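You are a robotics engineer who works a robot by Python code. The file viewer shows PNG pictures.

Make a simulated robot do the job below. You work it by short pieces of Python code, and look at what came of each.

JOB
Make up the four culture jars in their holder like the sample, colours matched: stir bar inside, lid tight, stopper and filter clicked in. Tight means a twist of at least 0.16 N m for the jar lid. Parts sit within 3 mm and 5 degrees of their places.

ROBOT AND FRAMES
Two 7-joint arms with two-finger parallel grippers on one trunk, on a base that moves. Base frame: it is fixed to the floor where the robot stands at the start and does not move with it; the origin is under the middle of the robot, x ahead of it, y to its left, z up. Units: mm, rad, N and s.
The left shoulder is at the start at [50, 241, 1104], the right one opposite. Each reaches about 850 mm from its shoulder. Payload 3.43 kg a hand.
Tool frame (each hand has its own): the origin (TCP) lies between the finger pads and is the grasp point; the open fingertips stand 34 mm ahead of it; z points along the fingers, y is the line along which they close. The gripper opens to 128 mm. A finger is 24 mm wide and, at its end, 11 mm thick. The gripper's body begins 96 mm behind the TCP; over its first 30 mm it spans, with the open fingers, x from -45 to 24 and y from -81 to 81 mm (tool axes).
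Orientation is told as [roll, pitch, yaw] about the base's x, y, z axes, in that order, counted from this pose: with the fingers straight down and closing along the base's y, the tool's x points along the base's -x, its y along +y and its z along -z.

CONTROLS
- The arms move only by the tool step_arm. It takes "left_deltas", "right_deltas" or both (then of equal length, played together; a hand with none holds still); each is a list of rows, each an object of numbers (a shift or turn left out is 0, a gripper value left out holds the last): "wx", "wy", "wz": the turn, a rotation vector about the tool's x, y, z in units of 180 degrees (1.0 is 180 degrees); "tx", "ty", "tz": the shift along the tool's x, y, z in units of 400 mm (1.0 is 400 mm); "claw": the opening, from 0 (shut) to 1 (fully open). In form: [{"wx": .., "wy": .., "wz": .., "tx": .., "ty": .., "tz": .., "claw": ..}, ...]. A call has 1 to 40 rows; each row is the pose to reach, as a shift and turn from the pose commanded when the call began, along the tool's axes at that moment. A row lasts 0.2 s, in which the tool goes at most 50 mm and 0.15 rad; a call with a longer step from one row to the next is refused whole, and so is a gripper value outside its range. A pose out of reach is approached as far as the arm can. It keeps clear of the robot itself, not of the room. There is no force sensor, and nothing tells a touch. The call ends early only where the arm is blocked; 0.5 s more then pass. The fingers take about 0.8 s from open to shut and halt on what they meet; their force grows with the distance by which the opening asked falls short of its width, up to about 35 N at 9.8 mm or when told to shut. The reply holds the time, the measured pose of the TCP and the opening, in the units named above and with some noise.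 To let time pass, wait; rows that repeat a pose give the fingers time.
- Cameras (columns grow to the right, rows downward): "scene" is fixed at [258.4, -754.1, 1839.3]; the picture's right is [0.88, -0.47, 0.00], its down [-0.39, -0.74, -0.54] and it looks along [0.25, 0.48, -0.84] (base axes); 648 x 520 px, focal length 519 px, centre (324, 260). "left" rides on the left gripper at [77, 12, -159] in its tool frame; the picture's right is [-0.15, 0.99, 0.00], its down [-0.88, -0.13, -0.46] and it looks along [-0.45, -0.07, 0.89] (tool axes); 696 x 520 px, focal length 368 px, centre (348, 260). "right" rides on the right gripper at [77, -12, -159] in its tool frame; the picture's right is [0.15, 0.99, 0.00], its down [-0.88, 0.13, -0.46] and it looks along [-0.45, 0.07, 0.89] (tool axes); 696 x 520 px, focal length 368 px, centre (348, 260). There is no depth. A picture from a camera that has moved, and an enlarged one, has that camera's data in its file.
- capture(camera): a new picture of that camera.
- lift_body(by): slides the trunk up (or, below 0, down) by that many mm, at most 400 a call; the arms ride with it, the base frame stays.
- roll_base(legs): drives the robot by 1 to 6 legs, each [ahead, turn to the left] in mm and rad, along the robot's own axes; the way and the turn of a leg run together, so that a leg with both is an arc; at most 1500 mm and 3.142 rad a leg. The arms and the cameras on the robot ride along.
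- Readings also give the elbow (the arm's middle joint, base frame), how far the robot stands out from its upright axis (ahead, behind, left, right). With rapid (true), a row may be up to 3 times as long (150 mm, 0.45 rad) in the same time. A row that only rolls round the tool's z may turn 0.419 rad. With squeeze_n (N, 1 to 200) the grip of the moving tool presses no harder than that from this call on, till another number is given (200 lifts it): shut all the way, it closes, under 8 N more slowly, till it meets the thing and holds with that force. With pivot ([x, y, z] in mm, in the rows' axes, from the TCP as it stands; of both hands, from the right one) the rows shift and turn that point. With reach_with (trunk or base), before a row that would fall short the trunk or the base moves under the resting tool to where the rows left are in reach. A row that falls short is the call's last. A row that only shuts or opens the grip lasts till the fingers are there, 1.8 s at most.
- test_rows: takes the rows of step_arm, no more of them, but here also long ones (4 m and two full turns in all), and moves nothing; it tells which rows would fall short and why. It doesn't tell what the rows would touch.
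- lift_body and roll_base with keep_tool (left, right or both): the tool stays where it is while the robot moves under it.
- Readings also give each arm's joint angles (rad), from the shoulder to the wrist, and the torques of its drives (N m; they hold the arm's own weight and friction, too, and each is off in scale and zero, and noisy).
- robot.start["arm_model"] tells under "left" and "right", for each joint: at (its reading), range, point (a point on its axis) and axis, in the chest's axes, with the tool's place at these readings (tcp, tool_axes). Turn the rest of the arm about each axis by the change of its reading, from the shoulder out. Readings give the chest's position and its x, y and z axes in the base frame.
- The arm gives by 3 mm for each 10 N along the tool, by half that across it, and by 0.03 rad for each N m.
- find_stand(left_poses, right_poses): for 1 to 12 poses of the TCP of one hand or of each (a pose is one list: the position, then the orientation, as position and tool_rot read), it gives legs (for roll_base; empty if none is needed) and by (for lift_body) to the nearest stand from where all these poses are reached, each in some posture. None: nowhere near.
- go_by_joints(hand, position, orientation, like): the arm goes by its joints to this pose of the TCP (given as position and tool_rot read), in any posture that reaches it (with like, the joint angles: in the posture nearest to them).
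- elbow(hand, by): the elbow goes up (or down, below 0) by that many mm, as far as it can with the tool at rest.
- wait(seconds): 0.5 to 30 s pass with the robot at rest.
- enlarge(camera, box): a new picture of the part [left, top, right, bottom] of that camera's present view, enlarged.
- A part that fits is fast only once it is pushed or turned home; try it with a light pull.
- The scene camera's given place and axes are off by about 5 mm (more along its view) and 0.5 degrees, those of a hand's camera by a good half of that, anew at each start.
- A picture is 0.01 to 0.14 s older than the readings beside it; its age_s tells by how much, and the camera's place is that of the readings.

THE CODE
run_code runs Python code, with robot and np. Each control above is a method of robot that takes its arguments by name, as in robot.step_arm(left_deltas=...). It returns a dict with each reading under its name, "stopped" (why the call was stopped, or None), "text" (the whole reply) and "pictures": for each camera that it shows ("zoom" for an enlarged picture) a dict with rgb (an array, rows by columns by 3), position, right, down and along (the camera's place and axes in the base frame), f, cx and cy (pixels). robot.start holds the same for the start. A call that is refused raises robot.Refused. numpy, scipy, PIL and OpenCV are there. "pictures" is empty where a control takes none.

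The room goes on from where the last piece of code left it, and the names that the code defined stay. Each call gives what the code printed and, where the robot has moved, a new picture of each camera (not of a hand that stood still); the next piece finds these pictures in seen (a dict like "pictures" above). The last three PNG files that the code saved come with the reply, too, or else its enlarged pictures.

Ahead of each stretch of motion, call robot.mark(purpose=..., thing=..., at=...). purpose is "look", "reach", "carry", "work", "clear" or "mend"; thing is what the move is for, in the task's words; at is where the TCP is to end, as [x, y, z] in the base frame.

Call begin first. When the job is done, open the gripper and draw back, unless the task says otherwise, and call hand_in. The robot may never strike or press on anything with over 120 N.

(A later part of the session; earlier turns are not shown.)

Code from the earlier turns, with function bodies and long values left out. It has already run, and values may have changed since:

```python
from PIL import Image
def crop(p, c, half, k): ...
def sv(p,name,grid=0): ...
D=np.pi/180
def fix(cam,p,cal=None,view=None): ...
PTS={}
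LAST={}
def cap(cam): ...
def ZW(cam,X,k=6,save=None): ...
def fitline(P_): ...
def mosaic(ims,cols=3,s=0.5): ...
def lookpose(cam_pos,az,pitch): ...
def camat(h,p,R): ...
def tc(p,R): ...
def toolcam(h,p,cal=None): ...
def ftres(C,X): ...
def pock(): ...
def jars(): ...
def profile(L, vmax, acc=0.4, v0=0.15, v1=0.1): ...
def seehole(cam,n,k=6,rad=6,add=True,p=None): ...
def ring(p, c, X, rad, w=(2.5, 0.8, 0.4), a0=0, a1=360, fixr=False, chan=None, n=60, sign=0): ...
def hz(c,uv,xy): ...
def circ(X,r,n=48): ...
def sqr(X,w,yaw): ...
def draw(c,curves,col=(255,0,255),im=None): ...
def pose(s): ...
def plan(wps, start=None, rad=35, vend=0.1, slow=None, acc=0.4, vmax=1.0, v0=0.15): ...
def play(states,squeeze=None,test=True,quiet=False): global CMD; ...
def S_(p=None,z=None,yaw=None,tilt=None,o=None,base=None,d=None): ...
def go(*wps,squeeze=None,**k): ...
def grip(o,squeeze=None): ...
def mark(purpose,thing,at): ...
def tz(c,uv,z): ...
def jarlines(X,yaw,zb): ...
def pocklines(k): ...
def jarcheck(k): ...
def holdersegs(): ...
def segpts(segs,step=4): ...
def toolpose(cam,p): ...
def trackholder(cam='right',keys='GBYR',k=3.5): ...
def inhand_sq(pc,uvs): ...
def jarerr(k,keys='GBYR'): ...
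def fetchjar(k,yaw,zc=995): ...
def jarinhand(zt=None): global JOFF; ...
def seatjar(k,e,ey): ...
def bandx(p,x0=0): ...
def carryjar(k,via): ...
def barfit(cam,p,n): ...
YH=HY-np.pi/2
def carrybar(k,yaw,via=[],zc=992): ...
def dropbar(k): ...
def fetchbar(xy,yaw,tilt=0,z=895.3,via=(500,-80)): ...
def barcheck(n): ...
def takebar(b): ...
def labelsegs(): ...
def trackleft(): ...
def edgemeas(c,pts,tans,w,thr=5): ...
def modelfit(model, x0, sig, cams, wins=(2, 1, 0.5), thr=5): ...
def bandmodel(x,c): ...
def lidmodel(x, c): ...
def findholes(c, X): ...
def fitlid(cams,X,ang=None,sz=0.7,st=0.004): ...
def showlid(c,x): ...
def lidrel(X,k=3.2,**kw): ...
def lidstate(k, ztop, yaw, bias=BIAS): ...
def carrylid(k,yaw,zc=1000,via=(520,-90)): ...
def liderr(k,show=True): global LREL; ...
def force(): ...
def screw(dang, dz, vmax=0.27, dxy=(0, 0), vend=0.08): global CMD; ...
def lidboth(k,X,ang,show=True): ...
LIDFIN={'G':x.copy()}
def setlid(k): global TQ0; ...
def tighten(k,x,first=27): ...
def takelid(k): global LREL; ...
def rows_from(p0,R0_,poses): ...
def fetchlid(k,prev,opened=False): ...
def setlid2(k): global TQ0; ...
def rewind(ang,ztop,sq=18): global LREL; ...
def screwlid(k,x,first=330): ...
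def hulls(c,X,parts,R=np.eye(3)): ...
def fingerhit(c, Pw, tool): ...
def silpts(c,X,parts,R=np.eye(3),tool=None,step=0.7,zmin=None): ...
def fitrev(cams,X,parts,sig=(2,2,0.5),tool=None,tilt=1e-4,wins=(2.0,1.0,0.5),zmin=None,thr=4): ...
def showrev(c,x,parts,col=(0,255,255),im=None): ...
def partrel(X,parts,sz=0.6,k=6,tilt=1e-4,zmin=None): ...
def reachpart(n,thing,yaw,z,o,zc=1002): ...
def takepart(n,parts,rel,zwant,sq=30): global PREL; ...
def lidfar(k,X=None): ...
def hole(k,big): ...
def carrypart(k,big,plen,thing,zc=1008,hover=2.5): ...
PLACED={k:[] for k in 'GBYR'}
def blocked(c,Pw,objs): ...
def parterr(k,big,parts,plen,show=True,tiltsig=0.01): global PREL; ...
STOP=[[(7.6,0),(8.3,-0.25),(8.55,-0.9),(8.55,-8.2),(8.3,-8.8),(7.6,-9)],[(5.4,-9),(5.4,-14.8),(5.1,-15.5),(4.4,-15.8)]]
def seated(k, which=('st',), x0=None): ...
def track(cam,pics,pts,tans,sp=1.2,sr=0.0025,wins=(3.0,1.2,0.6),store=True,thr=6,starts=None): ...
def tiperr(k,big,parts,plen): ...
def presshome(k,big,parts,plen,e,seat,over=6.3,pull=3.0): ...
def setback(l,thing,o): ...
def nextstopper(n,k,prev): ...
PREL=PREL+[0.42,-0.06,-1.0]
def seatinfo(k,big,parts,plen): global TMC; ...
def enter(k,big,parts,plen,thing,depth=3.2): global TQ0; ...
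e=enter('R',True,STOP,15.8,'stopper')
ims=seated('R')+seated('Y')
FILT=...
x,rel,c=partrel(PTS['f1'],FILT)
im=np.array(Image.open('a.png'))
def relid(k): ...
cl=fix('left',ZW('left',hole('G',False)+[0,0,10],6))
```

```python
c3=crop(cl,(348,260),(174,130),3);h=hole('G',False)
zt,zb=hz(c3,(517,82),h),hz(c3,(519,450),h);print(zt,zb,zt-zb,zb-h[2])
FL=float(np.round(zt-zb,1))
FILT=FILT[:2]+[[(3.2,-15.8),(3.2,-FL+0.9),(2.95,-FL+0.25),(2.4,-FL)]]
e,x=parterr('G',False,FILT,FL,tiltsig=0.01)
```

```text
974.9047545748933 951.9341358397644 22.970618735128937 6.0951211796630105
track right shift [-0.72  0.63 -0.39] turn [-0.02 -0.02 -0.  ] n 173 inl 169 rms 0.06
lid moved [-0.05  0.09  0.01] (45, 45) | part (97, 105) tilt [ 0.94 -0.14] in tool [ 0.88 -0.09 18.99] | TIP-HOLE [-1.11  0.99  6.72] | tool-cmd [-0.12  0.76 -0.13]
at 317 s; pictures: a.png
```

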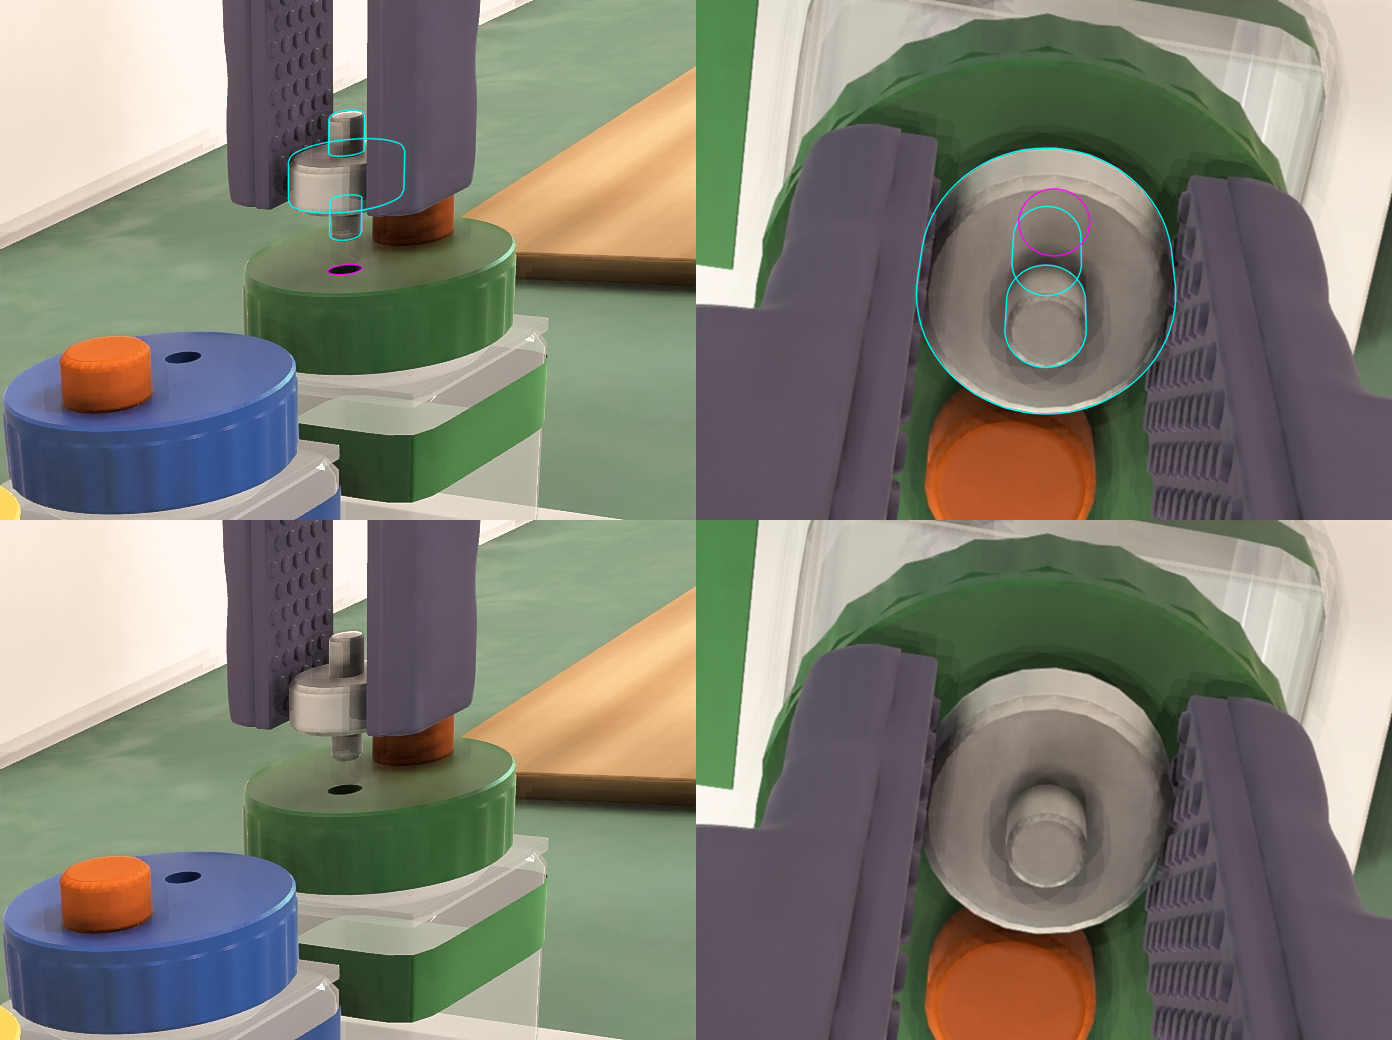

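```python
PREL=PREL+[0.18,0.05,0]
e=enter('G',False,FILT,FL,'filter')
```

```text
track right shift [-0.58  0.52 -0.31] turn [ 0.04  0.04 -0.02] n 157 inl 155 rms 0.06
lid moved [ 0.06 -0.01  0.01] (76, 78) | by hand: top-hole [-1.12  0.81 29.81] | seen: top-hole [-1.07  0.7  29.48] (37, 37) | tool-cmd [ 0.03  0.64 -0.05] | F [0. 0. 0.]
rows 5 dt 1.2 cmd [493.14  21.3  989.17] -78.5 err [ 1.36 -0.5   0.53] [ 0.18 -0.02  0.19] open 21.4 q [ 1.61  0.65 -1.44  1.78 -1.5   1.72 -0.01] tq [12.26 -0.7   6.53 -0.64 -0.02  0.03 -0.01] chest z 1165.8
track right shift [-1.    0.67  0.39] turn [ 0.08  0.03 -0.04] n 185 inl 175 rms 0.05
lid moved [ 0.08 -0.05 -0.01] (69, 71) | by hand: top-hole [ 1.47 -0.48 24.88] | seen: top-hole [ 1.5  -0.57 24.62] (37, 37) | tool-cmd [ 2.07 -0.1   0.52] | F [0.01 0.02 0.08]
tip [ 1.47 -0.48  1.88]
rows 2 dt 0.6 cmd [492.15  21.63 988.6 ] -78.5 err [ 0.45 -0.33 -0.9 ] [ 0.18 -0.02  0.19] open 21.4 q [ 1.61  0.65 -1.44  1.78 -1.51  1.72 -0.  ] tq [12.3  -0.67  6.5  -0.13 -0.08 -0.05  0.03] chest z 1165.8
track right shift [-0.42  0.88  0.58] turn [-0.09 -0.07  0.04] n 167 inl 157 rms 0.06
lid moved [-0.07  0.08  0.1 ] (44, 46) | by hand: top-hole [ 0.47  0.1  23.65] | seen: top-hole [ 0.51  0.02 23.43] (37, 37) | tool-cmd [ 1.89  0.29 -0.02] | F [-0.09 -0.29  0.32]
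tip [0.47 0.1  0.65]
rows 3 dt 0.9 cmd [491.96  21.57 984.74] -78.5 err [-0.26  0.83 -1.34] [0.04 0.07 0.19] open 21.4 q [ 1.6   0.65 -1.44  1.78 -1.51  1.71  0.  ] tq [12.31  0.19  6.53 -0.22 -0.07 -0.09 -0.01] chest z 1165.8
track right shift [-0.87  2.27  0.42] turn [-0.02  0.02 -0.01] n 131 inl 121 rms 0.06
lid moved [-0.1   0.08  0.1 ] (35, 36) | by hand: top-hole [-0.39  0.44 19.46] | seen: top-hole [-0.39  0.5  19.55] (38, 38) | tool-cmd [ 1.2   0.7  -0.36] | F [-0.13 -0.35  0.28]
tip [-0.39  0.44 -3.54]
at 320 s; pictures: scene, right, a.png
```

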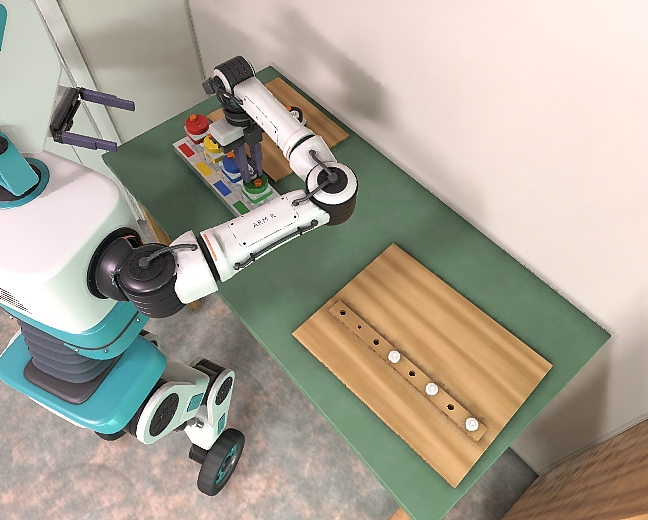

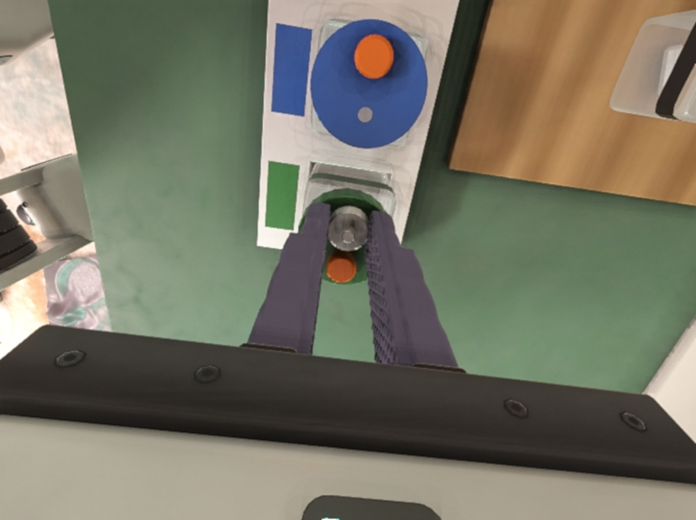

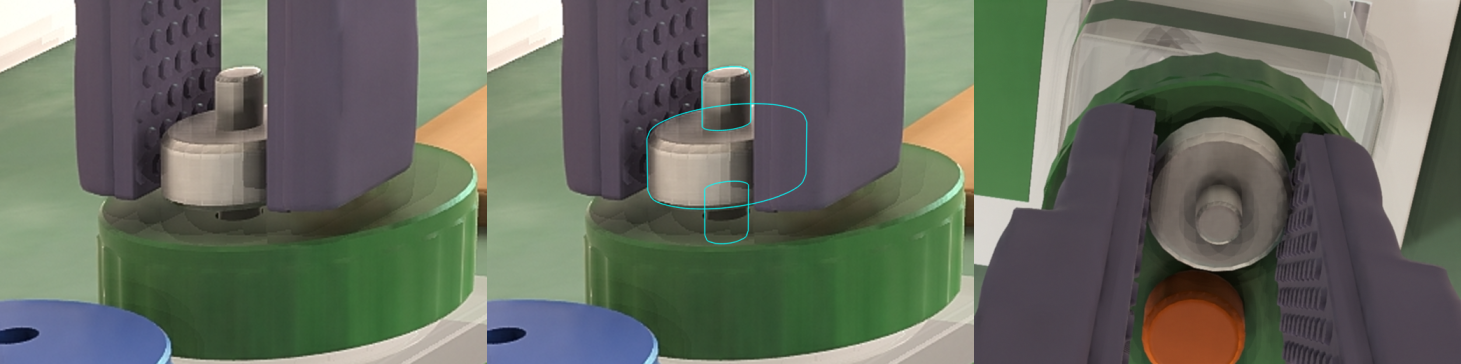

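```python
def presshome(k,big,parts,plen,e,seat,over=6.3,pull=3.3):
    top=e[2]+plen
    go(S_(d=[-0.7*e[0],-0.7*e[1],-(top-seat+over)]),vmax=0.06)
    a,b,l=seatinfo(k,big,parts,plen);im1=np.array(Image.open('a.png'));z1=LAST['right']['p'][2]
    sv(im1,'a.png');assert a[2]<seat+0.9,'not seated'
    go(S_(d=[0,0,over+pull]),vmax=0.08)
    up=max(LAST['right']['p'][2]-z1,0)*0.8;keep=LIDFIN[k].copy();kp=list(PLACED[k])
    LIDFIN[k]=keep+[0,0,up,0,0,0];PLACED[k]=[(X+[0,0,up],p) for X,p in kp]
    try: a,b,l=seatinfo(k,big,parts,plen)
    finally: LIDFIN[k]=keep;PLACED[k]=kp
    l=l+[0,0,up];print('jar rose %.1f'%l[2])
    sv(np.vstack([im1,np.array(Image.open('a.png'))]),'a.png');return a,b,l
r_=presshome('G',False,FILT,FL,e,16.0)
```

```text
rows 4 dt 1.0 cmd [492.23  21.26 974.99] -78.5 err [ 0.07 -0.46  6.31] [ 0.36 -0.34  0.13] open 21.4 q [ 1.6   0.66 -1.44  1.79 -1.52  1.7   0.  ] tq [ 7.09 -0.24  2.81  0.2   0.15 -0.11  0.05] chest z 1165.9
track right shift [0.2  1.64 1.61] turn [-0.19 -0.18  0.03] n 124 inl 113 rms 0.07
lid moved [-0.62 -0.28 -0.13] (35, 35) | by hand: top-hole [-0.33  1.31 17.96] | seen: top-hole [-0.34  1.64 18.57] (34, 34) | tool-cmd [0.35 1.48 7.67] | F [ 0.68 -0.37 12.35]
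Traceback (most recent call last):
  File "code99", line 14, in <module>
    r_=presshome('G',False,FILT,FL,e,16.0)
  File "code99", line 6, in presshome
    sv(im1,'a.png');assert a[2]<seat+0.9,'not seated'
                           ^^^^^^^^^^^^^
AssertionError: not seated
at 321 s; pictures: scene, right, a.png
```

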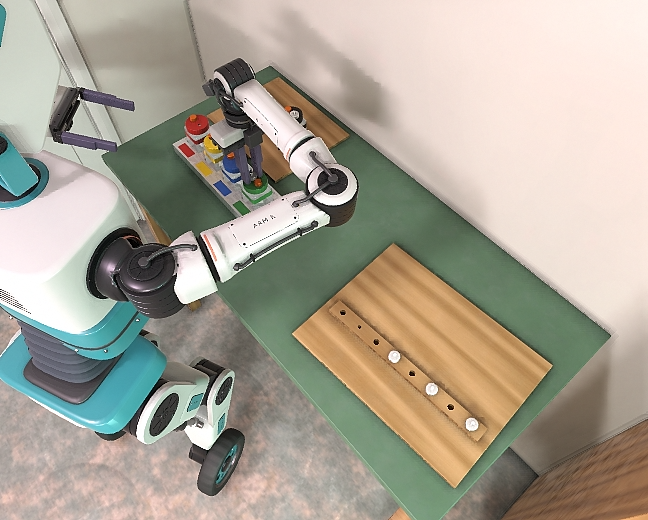

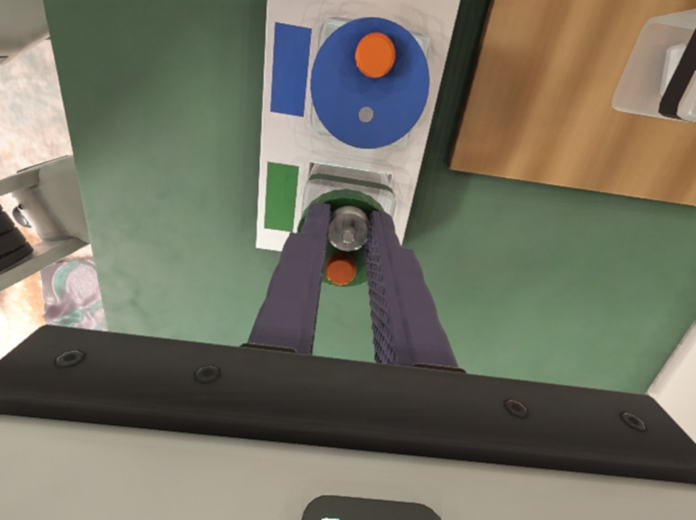

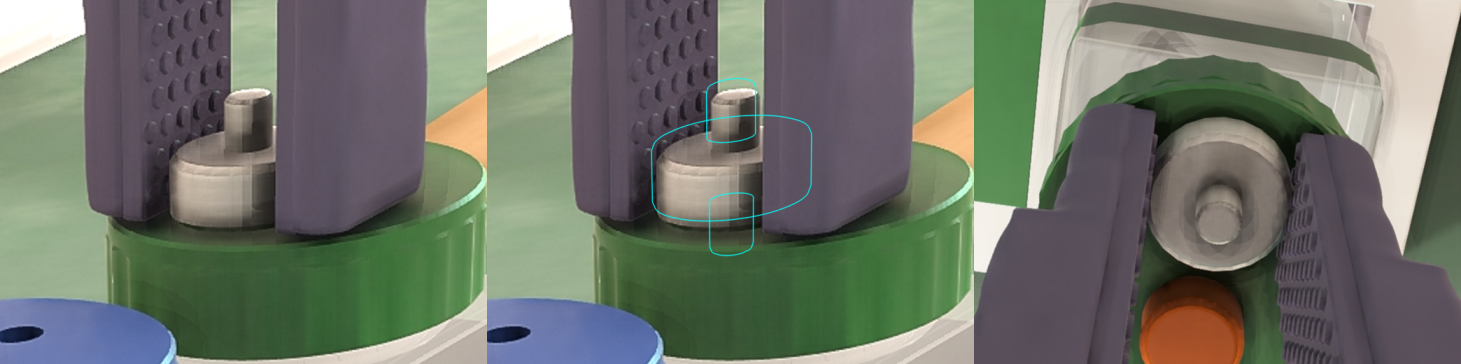

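```python
def sideheight(k,big,dz=0,tool=True,x0=None,show=True):
    # height of the part's top above the lid, from the left camera alone
    trackleft();x0=(LIDFIN[k] if x0 is None else x0)+[0,0,dz,0,0,0];parts=STOP[:1] if big else FILT[:2];seat=9 if big else 16
    dirn=np.array([np.cos(x0[3]),np.sin(x0[3]),0]);off=(13 if big else -12)*dirn
    tl=toolpose('right',cap('right'))+(LAST['right']['o']-1,) if tool else None
    if tool: tl=(LAST['right']['p']+[0.7,0,0],LAST['right']['R'],tl[2])
    cl=fix('left',ZW('left',x0[:3]+off*0.5,6));objs=[(x0[:3]+13*dirn+[0,0,9],STOP[:1]),(x0[:3]-12*dirn+[0,0,16],FILT[:2])]
    def lmod(x,c):
        v=(c['position']-x0[:3]);v[2]=0;v/=np.linalg.norm(v);A=np.arctan2(v[1],v[0])+np.linspace(-1.5,1.5,60)
        U=np.stack([np.cos(A),np.sin(A),0*A],1);Tn=np.stack([-np.sin(A),np.cos(A),0*A],1)
        return np.vstack([x[:3]-27.3*U,x[:3]+28.1*U-[0,0,16]]),np.vstack([Tn,Tn])
    P0=lmod(x0,cl)[0];keep=~blocked(cl,P0,objs)
    if tool: keep&=~fingerhit(cl,P0,tl)
    xl,ql=modelfit(lambda x,c:[a[keep] for a in lmod(x,c)],x0,[.4,.4,2,1e-4,1e-4,1e-4],[cl],wins=(2.5,1.0,0.5),thr=3)
    x,q=fitrev([cl],xl[:3]+off+[0,0,seat+0.3],parts,sig=(0.25,0.25,1.5),tool=tl,wins=(1.3,0.7,0.4),zmin=xl[2]+3,thr=3)
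    print(k,'stopper' if big else 'filter','above lid %.2f'%(x[2]-xl[2]),q,'lid z %.2f'%xl[2],ql)
    a=crop(cl,(348,245),(174,130),2)
    return x[2]-xl[2],xl,[a,draw(a,[circ(xl[:3],27.3),circ(xl[:3]-[0,0,16],28.1)],im=showrev(a,x,parts))]
hS,_,i1=sideheight('S',False,tool=False,x0=np.r_[665.37,168.49,944.86,101.8*D,0,0])
hG,_,i2=sideheight('G',False)
sv(mosaic(i1+i2,2,1),'a.png')
```

```text
S filter above lid 16.18 (59, 79) lid z 944.75 (82, 82)
G filter above lid 16.25 (3, 3) lid z 945.75 (54, 55)
at 321 s; pictures: a.png
```

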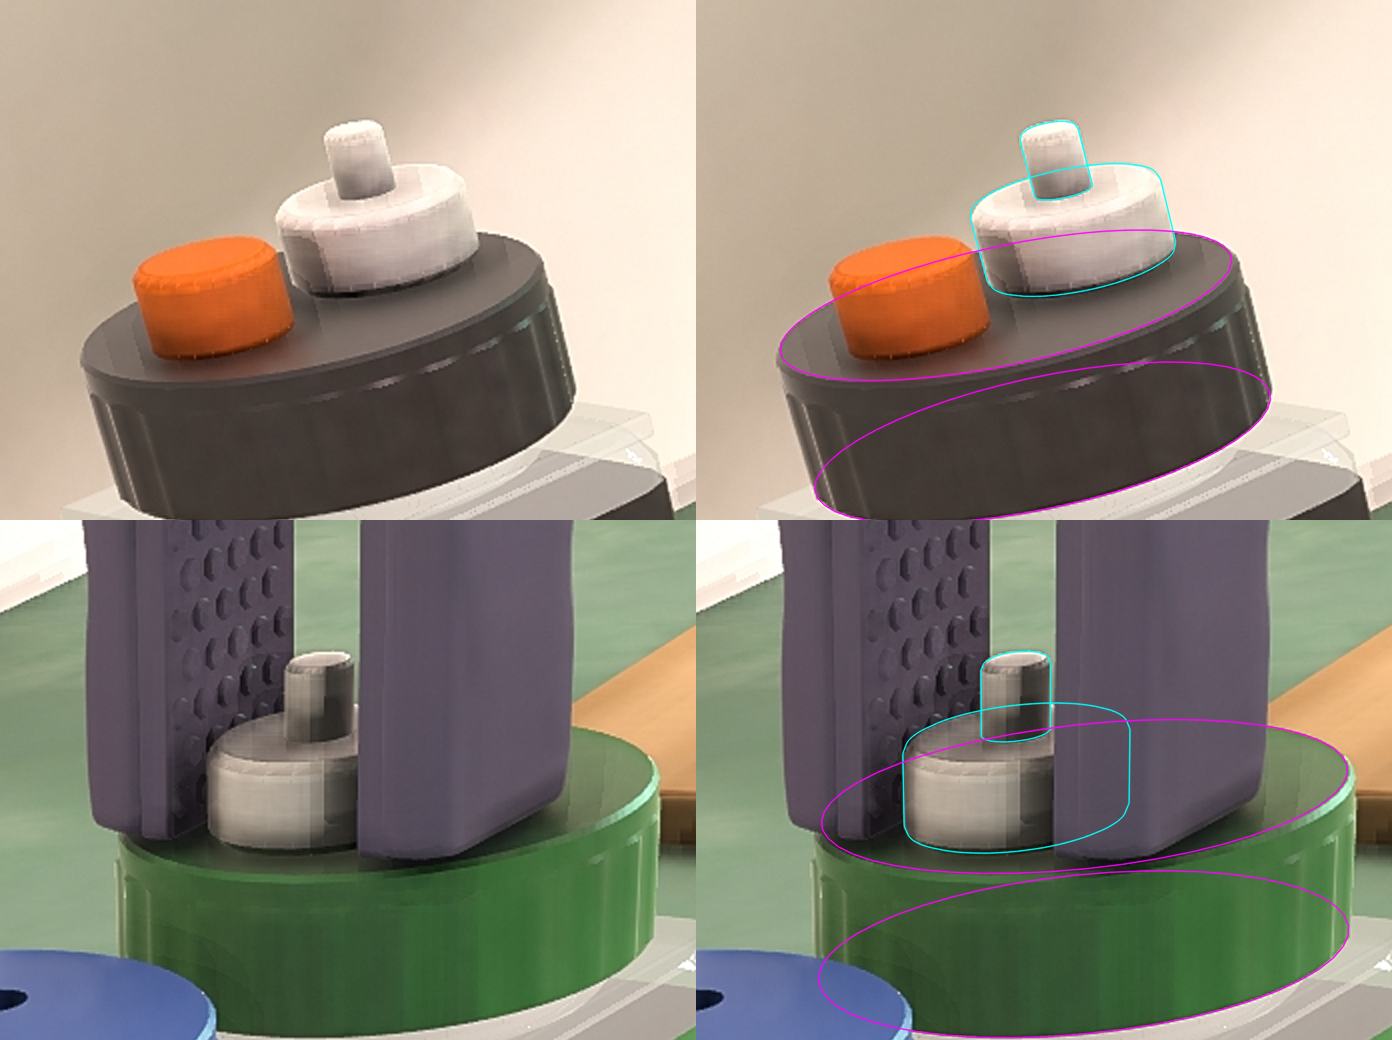

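```python
mark('work','filter',S_(d=[0,0,9.6]))
go(S_(d=[0,0,9.6]),vmax=0.08)
h,xl,ims=sideheight('G',False,dz=2)
print(xl[:3]-LIDFIN['G'][:3],force())
sv(mosaic(ims,2,1),'a.png')
```

```text
rows 3 dt 1.0 cmd [492.23  21.26 984.59] -78.5 err [-0.83 -0.26 -2.49] [ 0.14 -0.09  0.19] open 21.4 q [ 1.6   0.66 -1.44  1.79 -1.52  1.71  0.  ] tq [13.34 -0.26  6.97 -0.61  0.    0.03 -0.03] chest z 1165.8
G filter above lid 16.22 (8, 8) lid z 947.53 (53, 53)
[-0.56 -0.39  1.69] [ 0.01  0.11 -1.75]
at 322 s; pictures: scene, a.png
```

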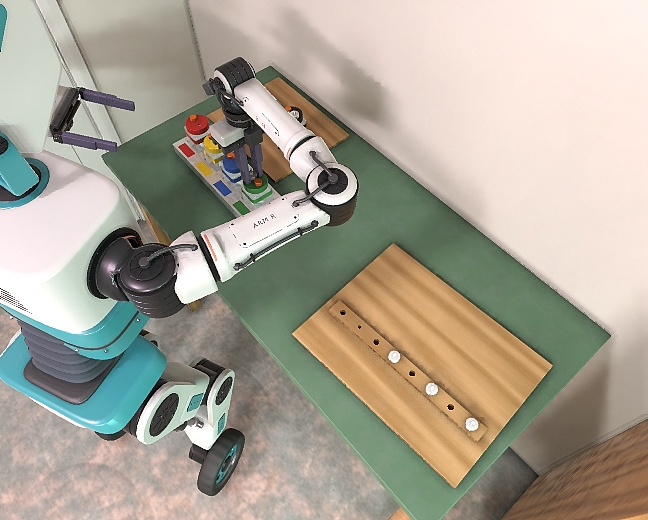

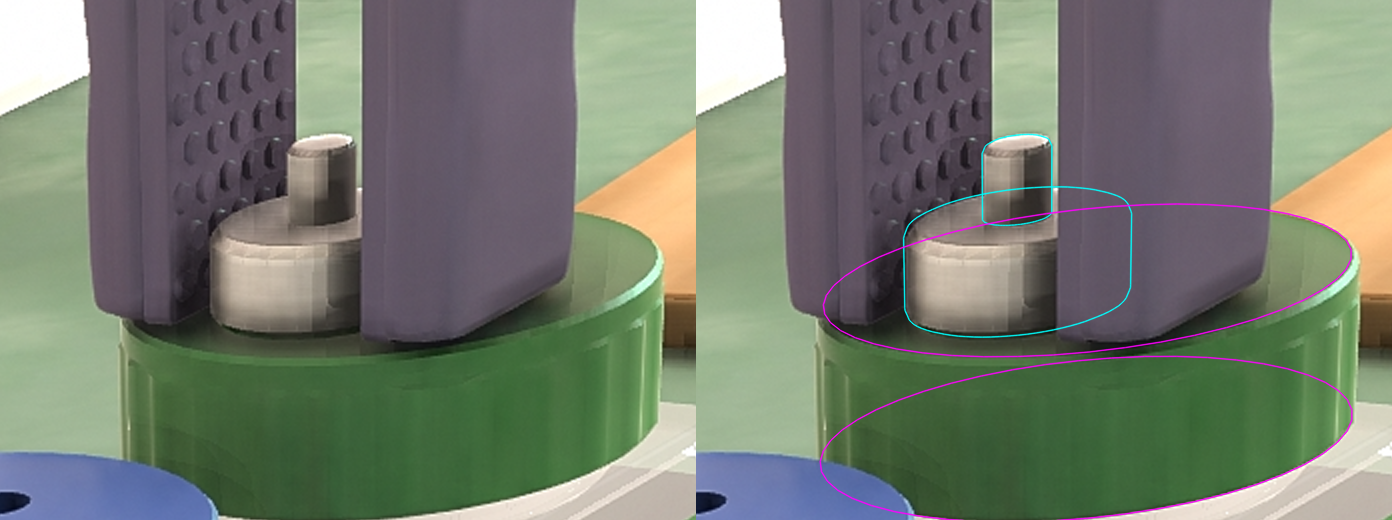

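```python
setback(np.array([-0.3,-0.2,1.7]),'filter',31)
PLACED['G']=PLACED['G'][:1]+[(hole('G',False)+[0,0,16.2],FILT[:2])]
print(PTS)
reachpart('f2','filter',YH,905.3,38,zc=1014)
x,rel,c=partrel(PTS['f2'],FILT[:2])
sv(showrev(c,x,FILT[:2]),'a.png')
```

```text
rows 3 dt 1.0 cmd [492.41  21.38 982.19] -78.5 err [-0.31 -0.88 -0.89] [ 0.14 -0.09  0.19] open 31.6 q [ 1.6   0.66 -1.44  1.79 -1.52  1.71  0.  ] tq [13.04 -0.6   6.7  -0.59 -0.01  0.03  0.03] chest z 1165.9
{'B_fl': array([501.11, 124.58, 879.59]), 'B_fr': array([512.73,  68.5 , 879.58]), 'B_nl': array([444.49, 113.39, 879.55]), 'B_nr': array([456.15,  56.79, 879.53]), 'G_fl': array([517.53,  44.52, 879.56]), 'G_flb': array([517.19,  44.34, 860.21]), 'G_fr': array([529.11, -11.93, 879.59]), 'G_nl': array([460.85,  32.97, 879.52]), 'G_nr': array([472.44, -23.63, 879.6 ]), 'H_fr': array([549.24, -21.25, 879.58]), 'H_nr': array([442.12, -42.99, 879.51]), 'H_nrb': array([442.12, -42.96, 851.69]), 'b1': array([ 466.46, -361.88,  863.09]), 'bl_fr': array([448.45,  59.42, 879.62]), 'f1': array([ 540.99, -388.27,  883.96]), 'f2': array([ 568.29, -478.5 ,  884.05]), 'gl_fl': array([454.92,  28.05, 879.58]), 'gl_fr': array([464.9 , -21.04, 879.62]), 'gl_nl': array([433.34,  23.58, 879.55]), 'gl_nr': array([443.31, -25.46, 879.61]), 'h1': array([ 527.65, -343.36,  868.36]), 'h2': array([ 554.85, -433.43,  868.33]), 'h3': array([ 582.03, -523.49,  868.37]), 'jB_fl': array([ 503.64, -392.62,  925.51]), 'jB_fr': array([ 520.57, -442.17,  925.47]), 'jB_nl': array([ 454.33, -409.96,  925.39]), 'jB_nl_bot': array([ 453.74, -409.99,  862.77]), 'jB_nr': array([ 471.84, -459.11,  925.5 ]), 'jBband_nl_b': array([ 453.86, -409.76,  904.8 ]), 'jBband_nl_t': array([ 454.1 , -410.07,  917.81]), 'bl_nr': array([426.82,  54.98, 879.61]),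 'bl_fl': array([438.53, 108.52, 879.56]), 'bl_nl': array([416.83, 104.08, 879.56]), 'yl_nr': array([410.39, 135.33, 879.6 ]), 'Y_nr': array([436.85, 133.78, 886.49]), 'yl_fr': array([432.12, 139.78, 879.6 ]), 'Y_fr': array([492.9 , 145.22, 886.5 ]), 'yl_fl': array([422.12, 188.96, 879.56]), 'Y_fl': array([481.64, 201.17, 886.47]), 'yl_nl': array([400.36, 184.51, 879.56]), 'Y_nl': array([425.51, 189.89, 886.42]), 'rl_nr': array([394.  , 215.76, 879.59]), 'R_nr': array([420.81, 213.48, 886.49]), 'rl_fr': array([415.66, 220.21, 879.6 ]), 'R_fr': array([476.86, 224.91, 886.5 ]), 'rl_fl': array([405.64, 269.42, 879.6 ]), 'R_fl': array([465.6 , 280.86, 886.47]), 'rl_nl': array([383.94, 264.96, 879.6 ]), 'R_nl': array([409.47, 269.58, 886.42]), 'LBb': array([ 685.27, -308.42,  874.4 ]), 'LBs': array([ 699.37, -329.12,  874.43]), 'LGb': array([ 687.89, -417.  ,  874.41]), 'LGs': array([ 663.64, -423.04,  874.42]), 'LRb': array([ 594.5 , -314.62,  874.4 ]), 'LRs': array([ 608.43, -335.4 ,  874.43]), 'LYb': array([ 735.16, -542.96,  874.44]), 'LYs': array([ 754.44, -558.9 ,  874.43]), 'b2': array([ 670.26, -593.45,  863.04]), 'b3': array([ 686.29, -646.52,  863.06]), 'b4': array([ 756.78, -630.65,  863.07]), 'f3': array([ 594.82, -568.43,  883.97]), 'f4': array([ 622.5 , -657.58,  883.99]), 'h4': array([ 609.21, -613.5 ,  868.35]), 'st1': array([ 617.34, -443.63,  874.37]), 'st2': array([ 740.09, -441.92,  874.32]), 'st3': array([ 705.43, -495.19,  874.34]), 'st4': array([ 523.  , -592.16,  874.35]), 'FT': array([ -0.14,   0.8 , 889.88])}
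rows 19 dt 4.1 cmd [ 568.29 -478.5   905.3 ] -78.5 err [ 0.01 -0.9  -0.1 ] [0.  0.  0.3] open 37.3 q [ 1.52  2.05 -1.62  1.86 -1.58  1.47 -1.33] tq [-0.44  0.78  6.37 -0.06 -0.08 -0.03  0.  ] chest z 1166.9
part [ 569.19 -478.53  883.19] [-0. -0.] (125, 125) in tool [ 1.45 -0.16 21.16]
at 327 s; pictures: scene, right, a.png
```

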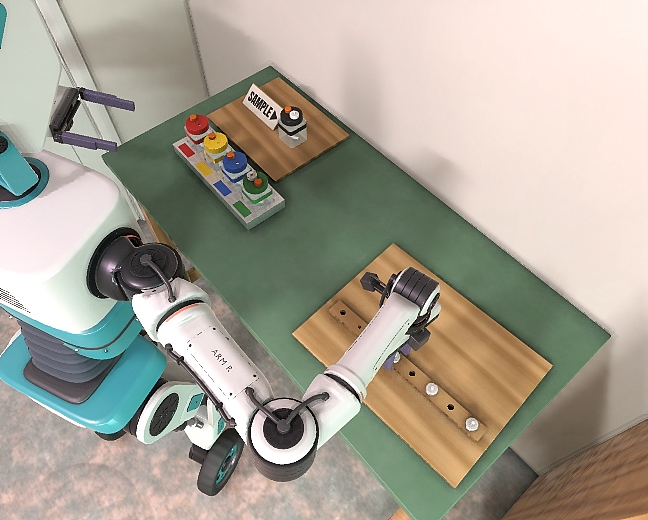

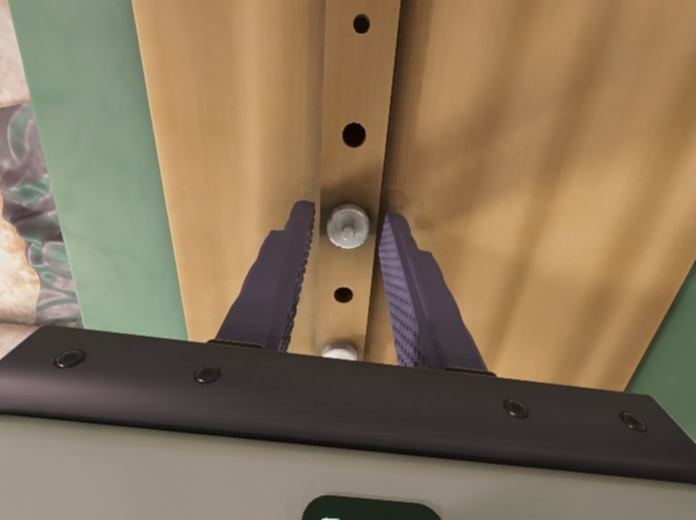

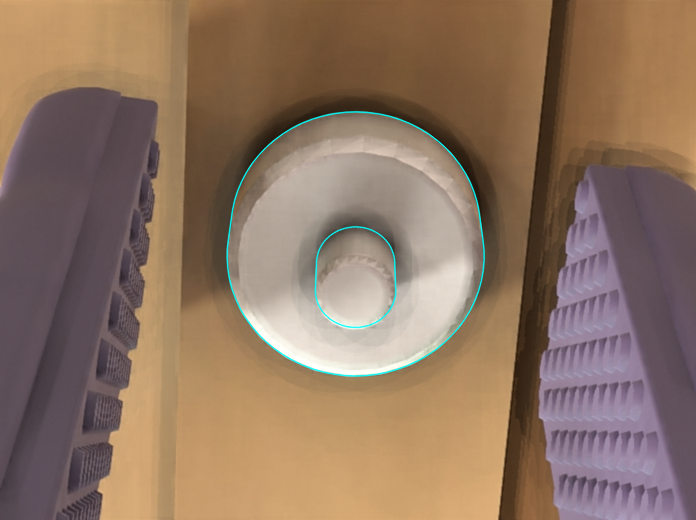

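```python
takepart('f2',FILT[:2],rel,20.3)
print(FILT)
trackleft(); relid('B')
print(hole('B',False),hole('B',True))
```

```text
rows 2 dt 1.2 cmd [ 567.99 -477.68  904.61] -78.5 err [ 0.51 -0.82 -1.31] [0.  0.  0.3] open 21.6 q [ 1.52  2.05 -1.63  1.86 -1.58  1.47 -1.32] tq [-0.02  0.19  6.66 -0.23 -0.02 -0.01  0.03] chest z 1166.9
part [ 569.46 -478.72  884.  ] [0. 0.] (69, 69) in tool [ 0.81  0.   19.8 ]
[[(2.7, 0), (3.25, -0.25), (3.5, -0.8), (3.5, -7)], [(10.5, -7), (11.25, -7.3), (11.55, -8.0), (11.55, -14.8), (11.25, -15.5), (10.5, -15.8)], [(3.2, -15.8), (3.2, -22.1), (2.95, -22.75), (2.4, -23.0)]]
B lid [478.26  91.04 945.83] ang -257.1 (200, 214) change [-0.02 -0.01 -0.06]
[480.93  79.34 945.83] [475.36 103.72 945.83]
at 328 s; pictures: scene, right, a.png
```

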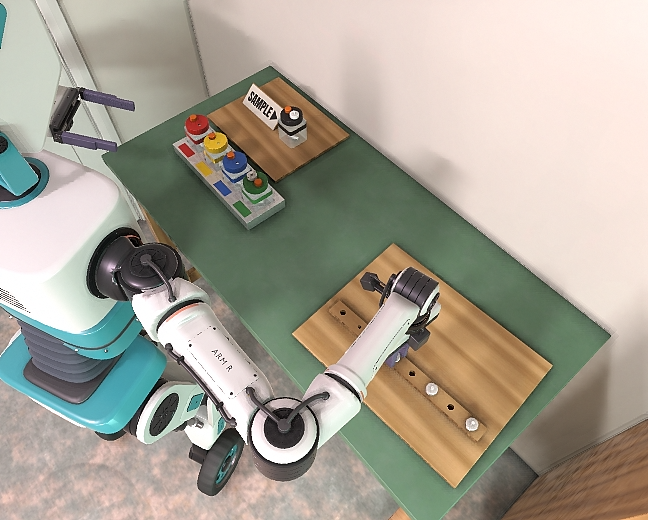

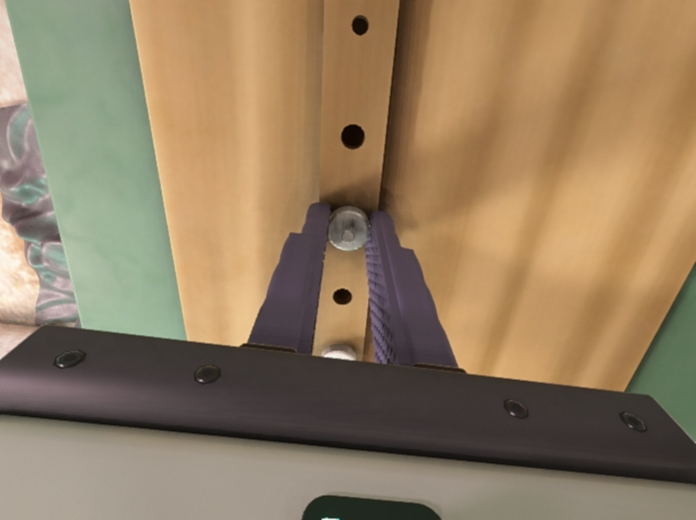

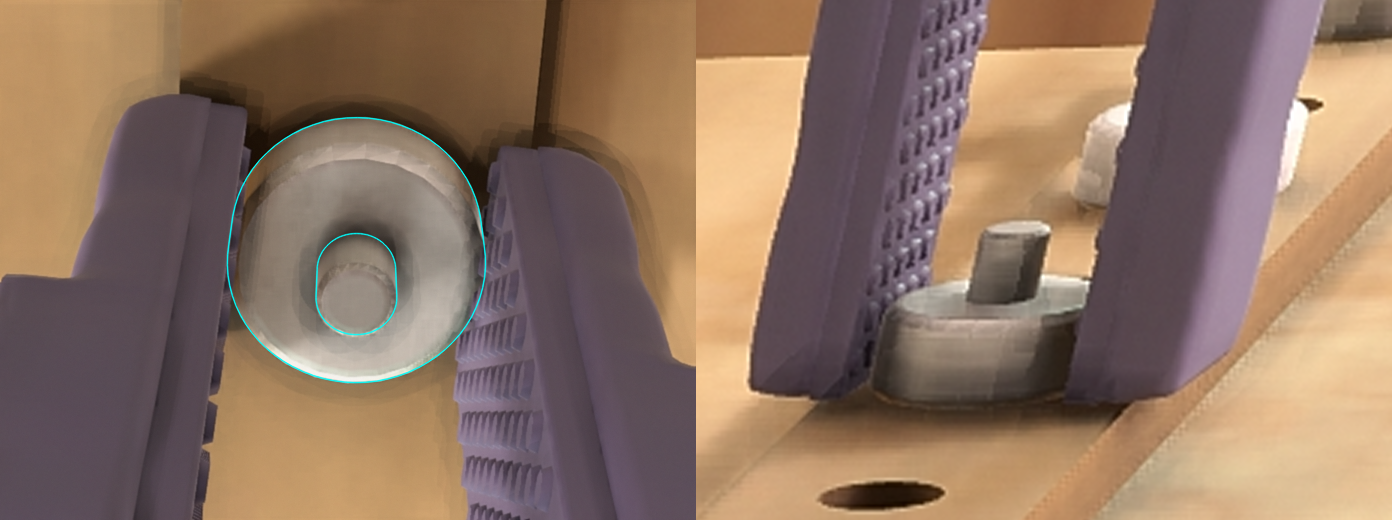

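```python
carrypart('B',False,FL,'filter',hover=3.2,zc=1014)
e,x=parterr('B',False,FILT,FL)
```

```text
rows 21 dt 4.5 cmd [480.08  78.45 992.12] -78.5 err [ 1.22 -0.35 -0.32] [0.  0.  0.3] open 21.6 q [ 1.62  0.46 -1.44  1.61 -1.52  1.72  0.01] tq [13.28  0.3   6.81 -0.45 -0.01 -0.04 -0.04] chest z 1163.1
track right shift [0.33 0.38 0.3 ] turn [-0.06 -0.05  0.06] n 226 inl 212 rms 0.06
lid moved [-0.03  0.07 -0.03] (48, 48) | part (95, 106) tilt [-0.75 -0.06] in tool [ 1.3  -0.07 19.07] | TIP-HOLE [-0.16  0.35  3.79] | tool-cmd [ 1.04  0.37 -0.47]
at 333 s; pictures: scene, right, a.png
```

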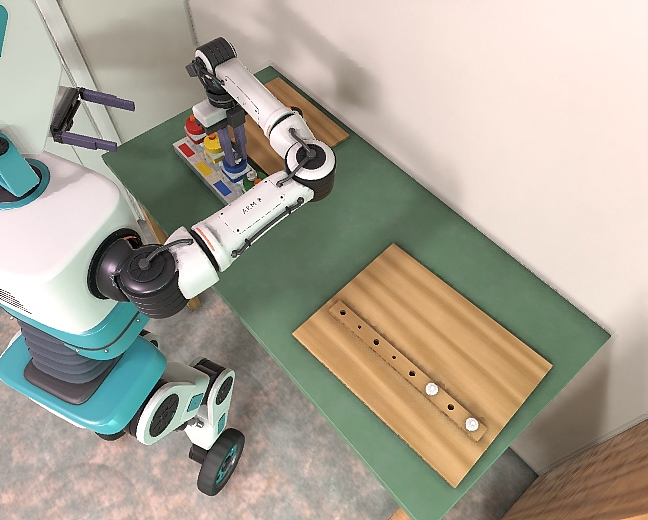

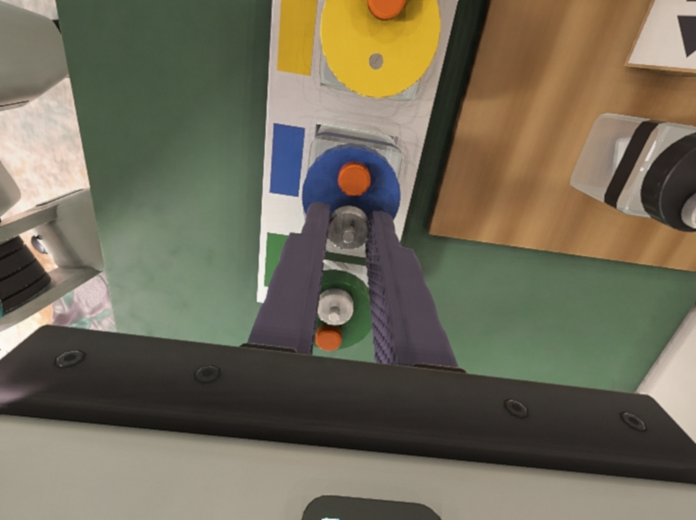

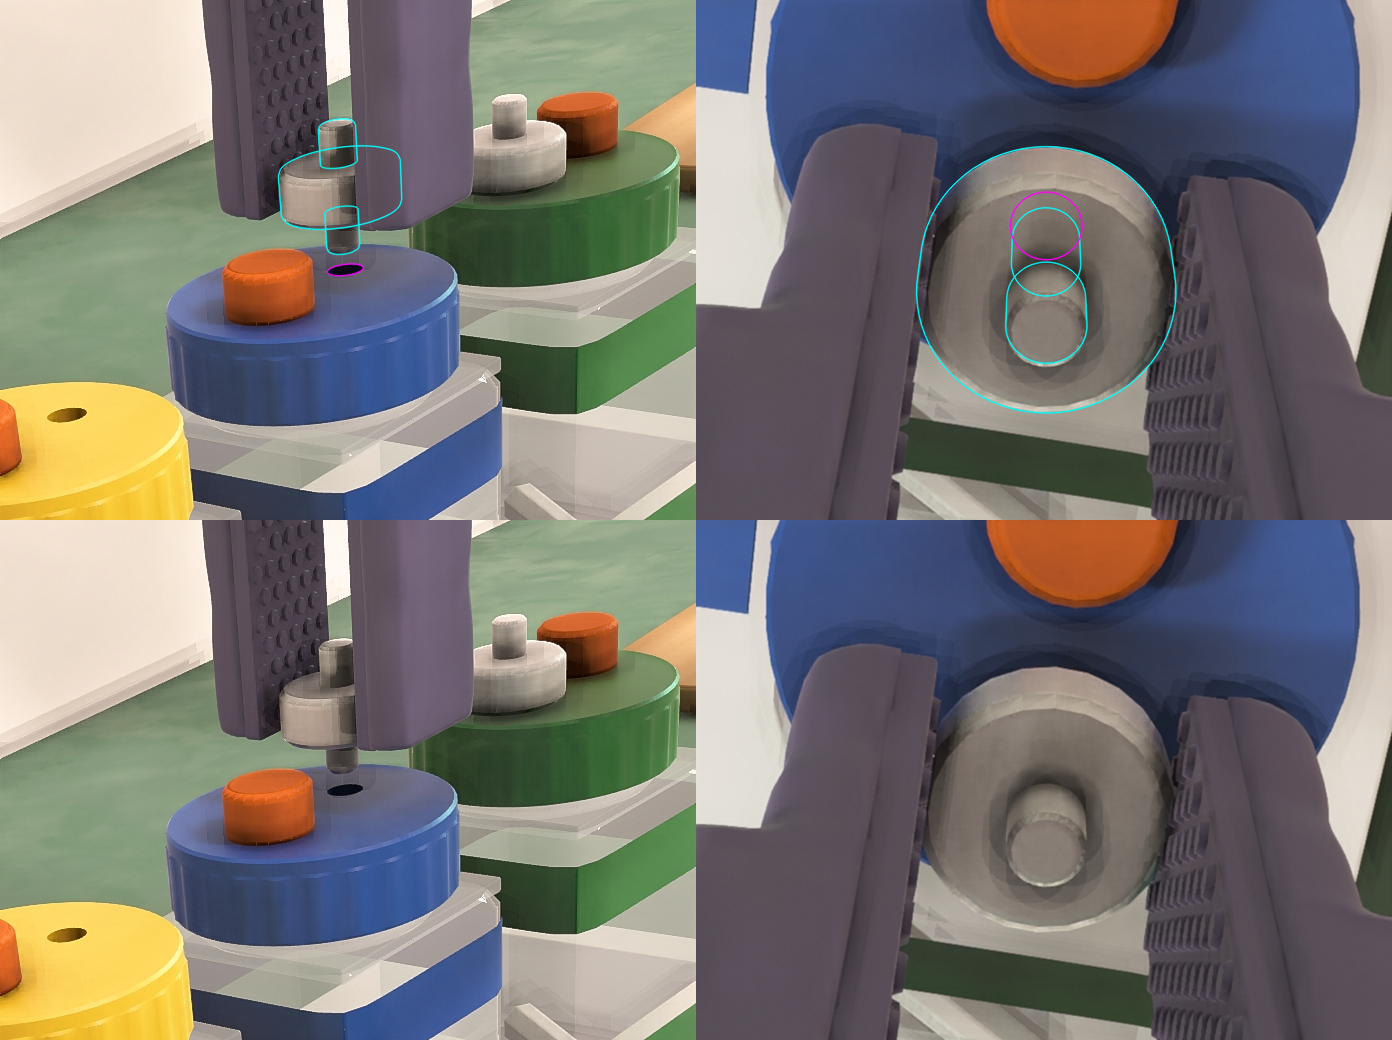

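```python
e=enter('B',False,FILT,FL,'filter')
```

```text
track right shift [0.59 0.14 0.24] turn [0.03 0.05 0.01] n 230 inl 210 rms 0.06
lid moved [ 0.18 -0.12 -0.08] (92, 93) | by hand: top-hole [-0.13  0.64 26.79] | seen: top-hole [-0.38  1.24 27.02] (24, 32) | tool-cmd [ 1.32  0.13 -0.52] | F [0. 0. 0.]
rows 3 dt 0.7 cmd [480.32  77.78 989.63] -78.5 err [-0.52 -0.38 -1.13] [0.  0.  0.3] open 21.6 q [ 1.62  0.47 -1.44  1.61 -1.52  1.72  0.01] tq [13.44  0.32  6.74  0.   -0.06 -0.08  0.03] chest z 1163.1
track right shift [0.37 1.69 0.11] turn [ 0.1   0.01 -0.04] n 230 inl 214 rms 0.07
lid moved [ 0.11 -0.11 -0.06] (83, 84) | by hand: top-hole [-0.53 -0.4  24.63] | seen: top-hole [-0.61 -0.55 23.26] (26, 31) | tool-cmd [ 0.59 -0.23 -0.17] | F [-0.11 -0.16  0.13]
tip [-0.53 -0.4   1.63]
rows 3 dt 1.0 cmd [480.67  78.03 984.81] -78.5 err [ 0.53  0.07 -0.21] [0.  0.  0.3] open 21.6 q [ 1.61  0.47 -1.45  1.61 -1.53  1.71  0.01] tq [13.4  -0.02  6.62 -0.22 -0.04 -0.01  0.03] chest z 1163.1
track right shift [0.55 0.34 0.94] turn [-0.02 -0.14  0.07] n 236 inl 223 rms 0.06
lid moved [ 0.1  -0.22  0.12] (50, 51) | by hand: top-hole [ 0.45 -0.04 19.31] | seen: top-hole [-0.    0.4  19.54] (28, 31) | tool-cmd [ 1.15 -0.18 -0.49] | F [-0.08  0.08  0.29]
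tip [ 0.45 -0.04 -3.69]
at 334 s; pictures: scene, right, a.png
```

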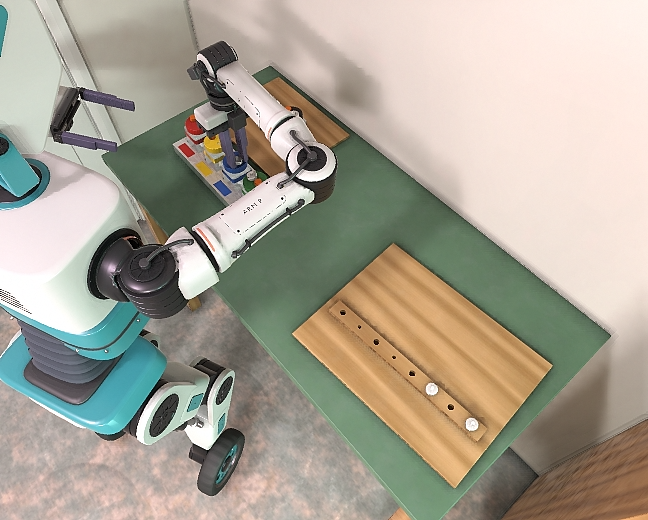

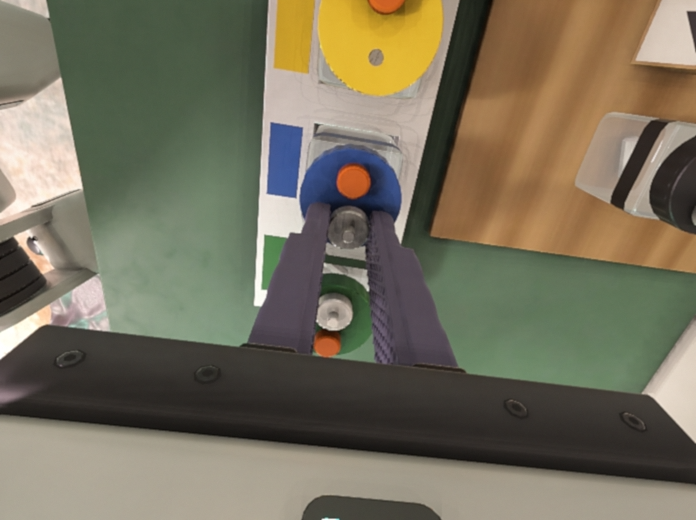

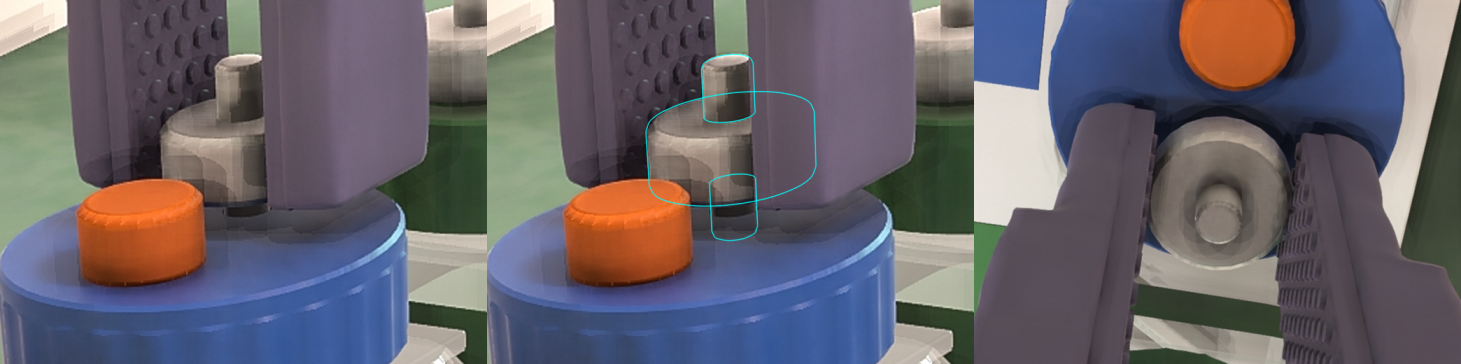

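```python
def pressfilter(k,e,over=6.3,pull=3.6):
    top=e[2]+FL
    go(S_(d=[-0.5*e[0],-0.5*e[1],-(top-16.1+over)]),vmax=0.06)
    h,xl,ims=sideheight(k,False);print('pressed: F',force(),'lid moved',xl[:3]-LIDFIN[k][:3])
    sv(mosaic(ims,2,1),'a.png')
    assert h<16.9,'not seated'
    go(S_(d=[0,0,over+pull]),vmax=0.08)
    h2,xl2,ims2=sideheight(k,False,dz=2);print('pulled: F',force(),'lid moved',xl2[:3]-LIDFIN[k][:3])
    sv(mosaic(ims+ims2,2,1),'a.png')
    return h2,xl2[:3]-LIDFIN[k][:3]
h,l=pressfilter('B',e)
```

```text
rows 4 dt 1.0 cmd [480.44  78.04 975.3 ] -78.5 err [-0.84  0.06  5.3 ] [ 0.16 -0.2   0.19] open 21.6 q [ 1.6   0.47 -1.45  1.61 -1.54  1.71  0.01] tq [ 8.32 -0.65  3.17 -0.14 -0.24 -0.46  0.02] chest z 1163.4
B filter above lid 16.18 (1, 1) lid z 945.92 (74, 75)
pressed: F [-0.41 -1.8  12.54] lid moved [ 0.18 -0.25  0.09]
rows 3 dt 1.1 cmd [480.44  78.04 985.2 ] -78.5 err [-0.34 -0.84  0.2 ] [0.11 0.02 0.3 ] open 21.6 q [ 1.61  0.47 -1.44  1.61 -1.53  1.72  0.01] tq [14.21 -0.51  6.98 -0.4   0.09  0.18 -0.03] chest z 1162.0
B filter above lid 15.74 (1, 1) lid z 947.86 (30, 43)
pulled: F [ 0.25  0.84 -1.52] lid moved [2.03 2.59 2.03]
at 337 s; pictures: scene, a.png
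```

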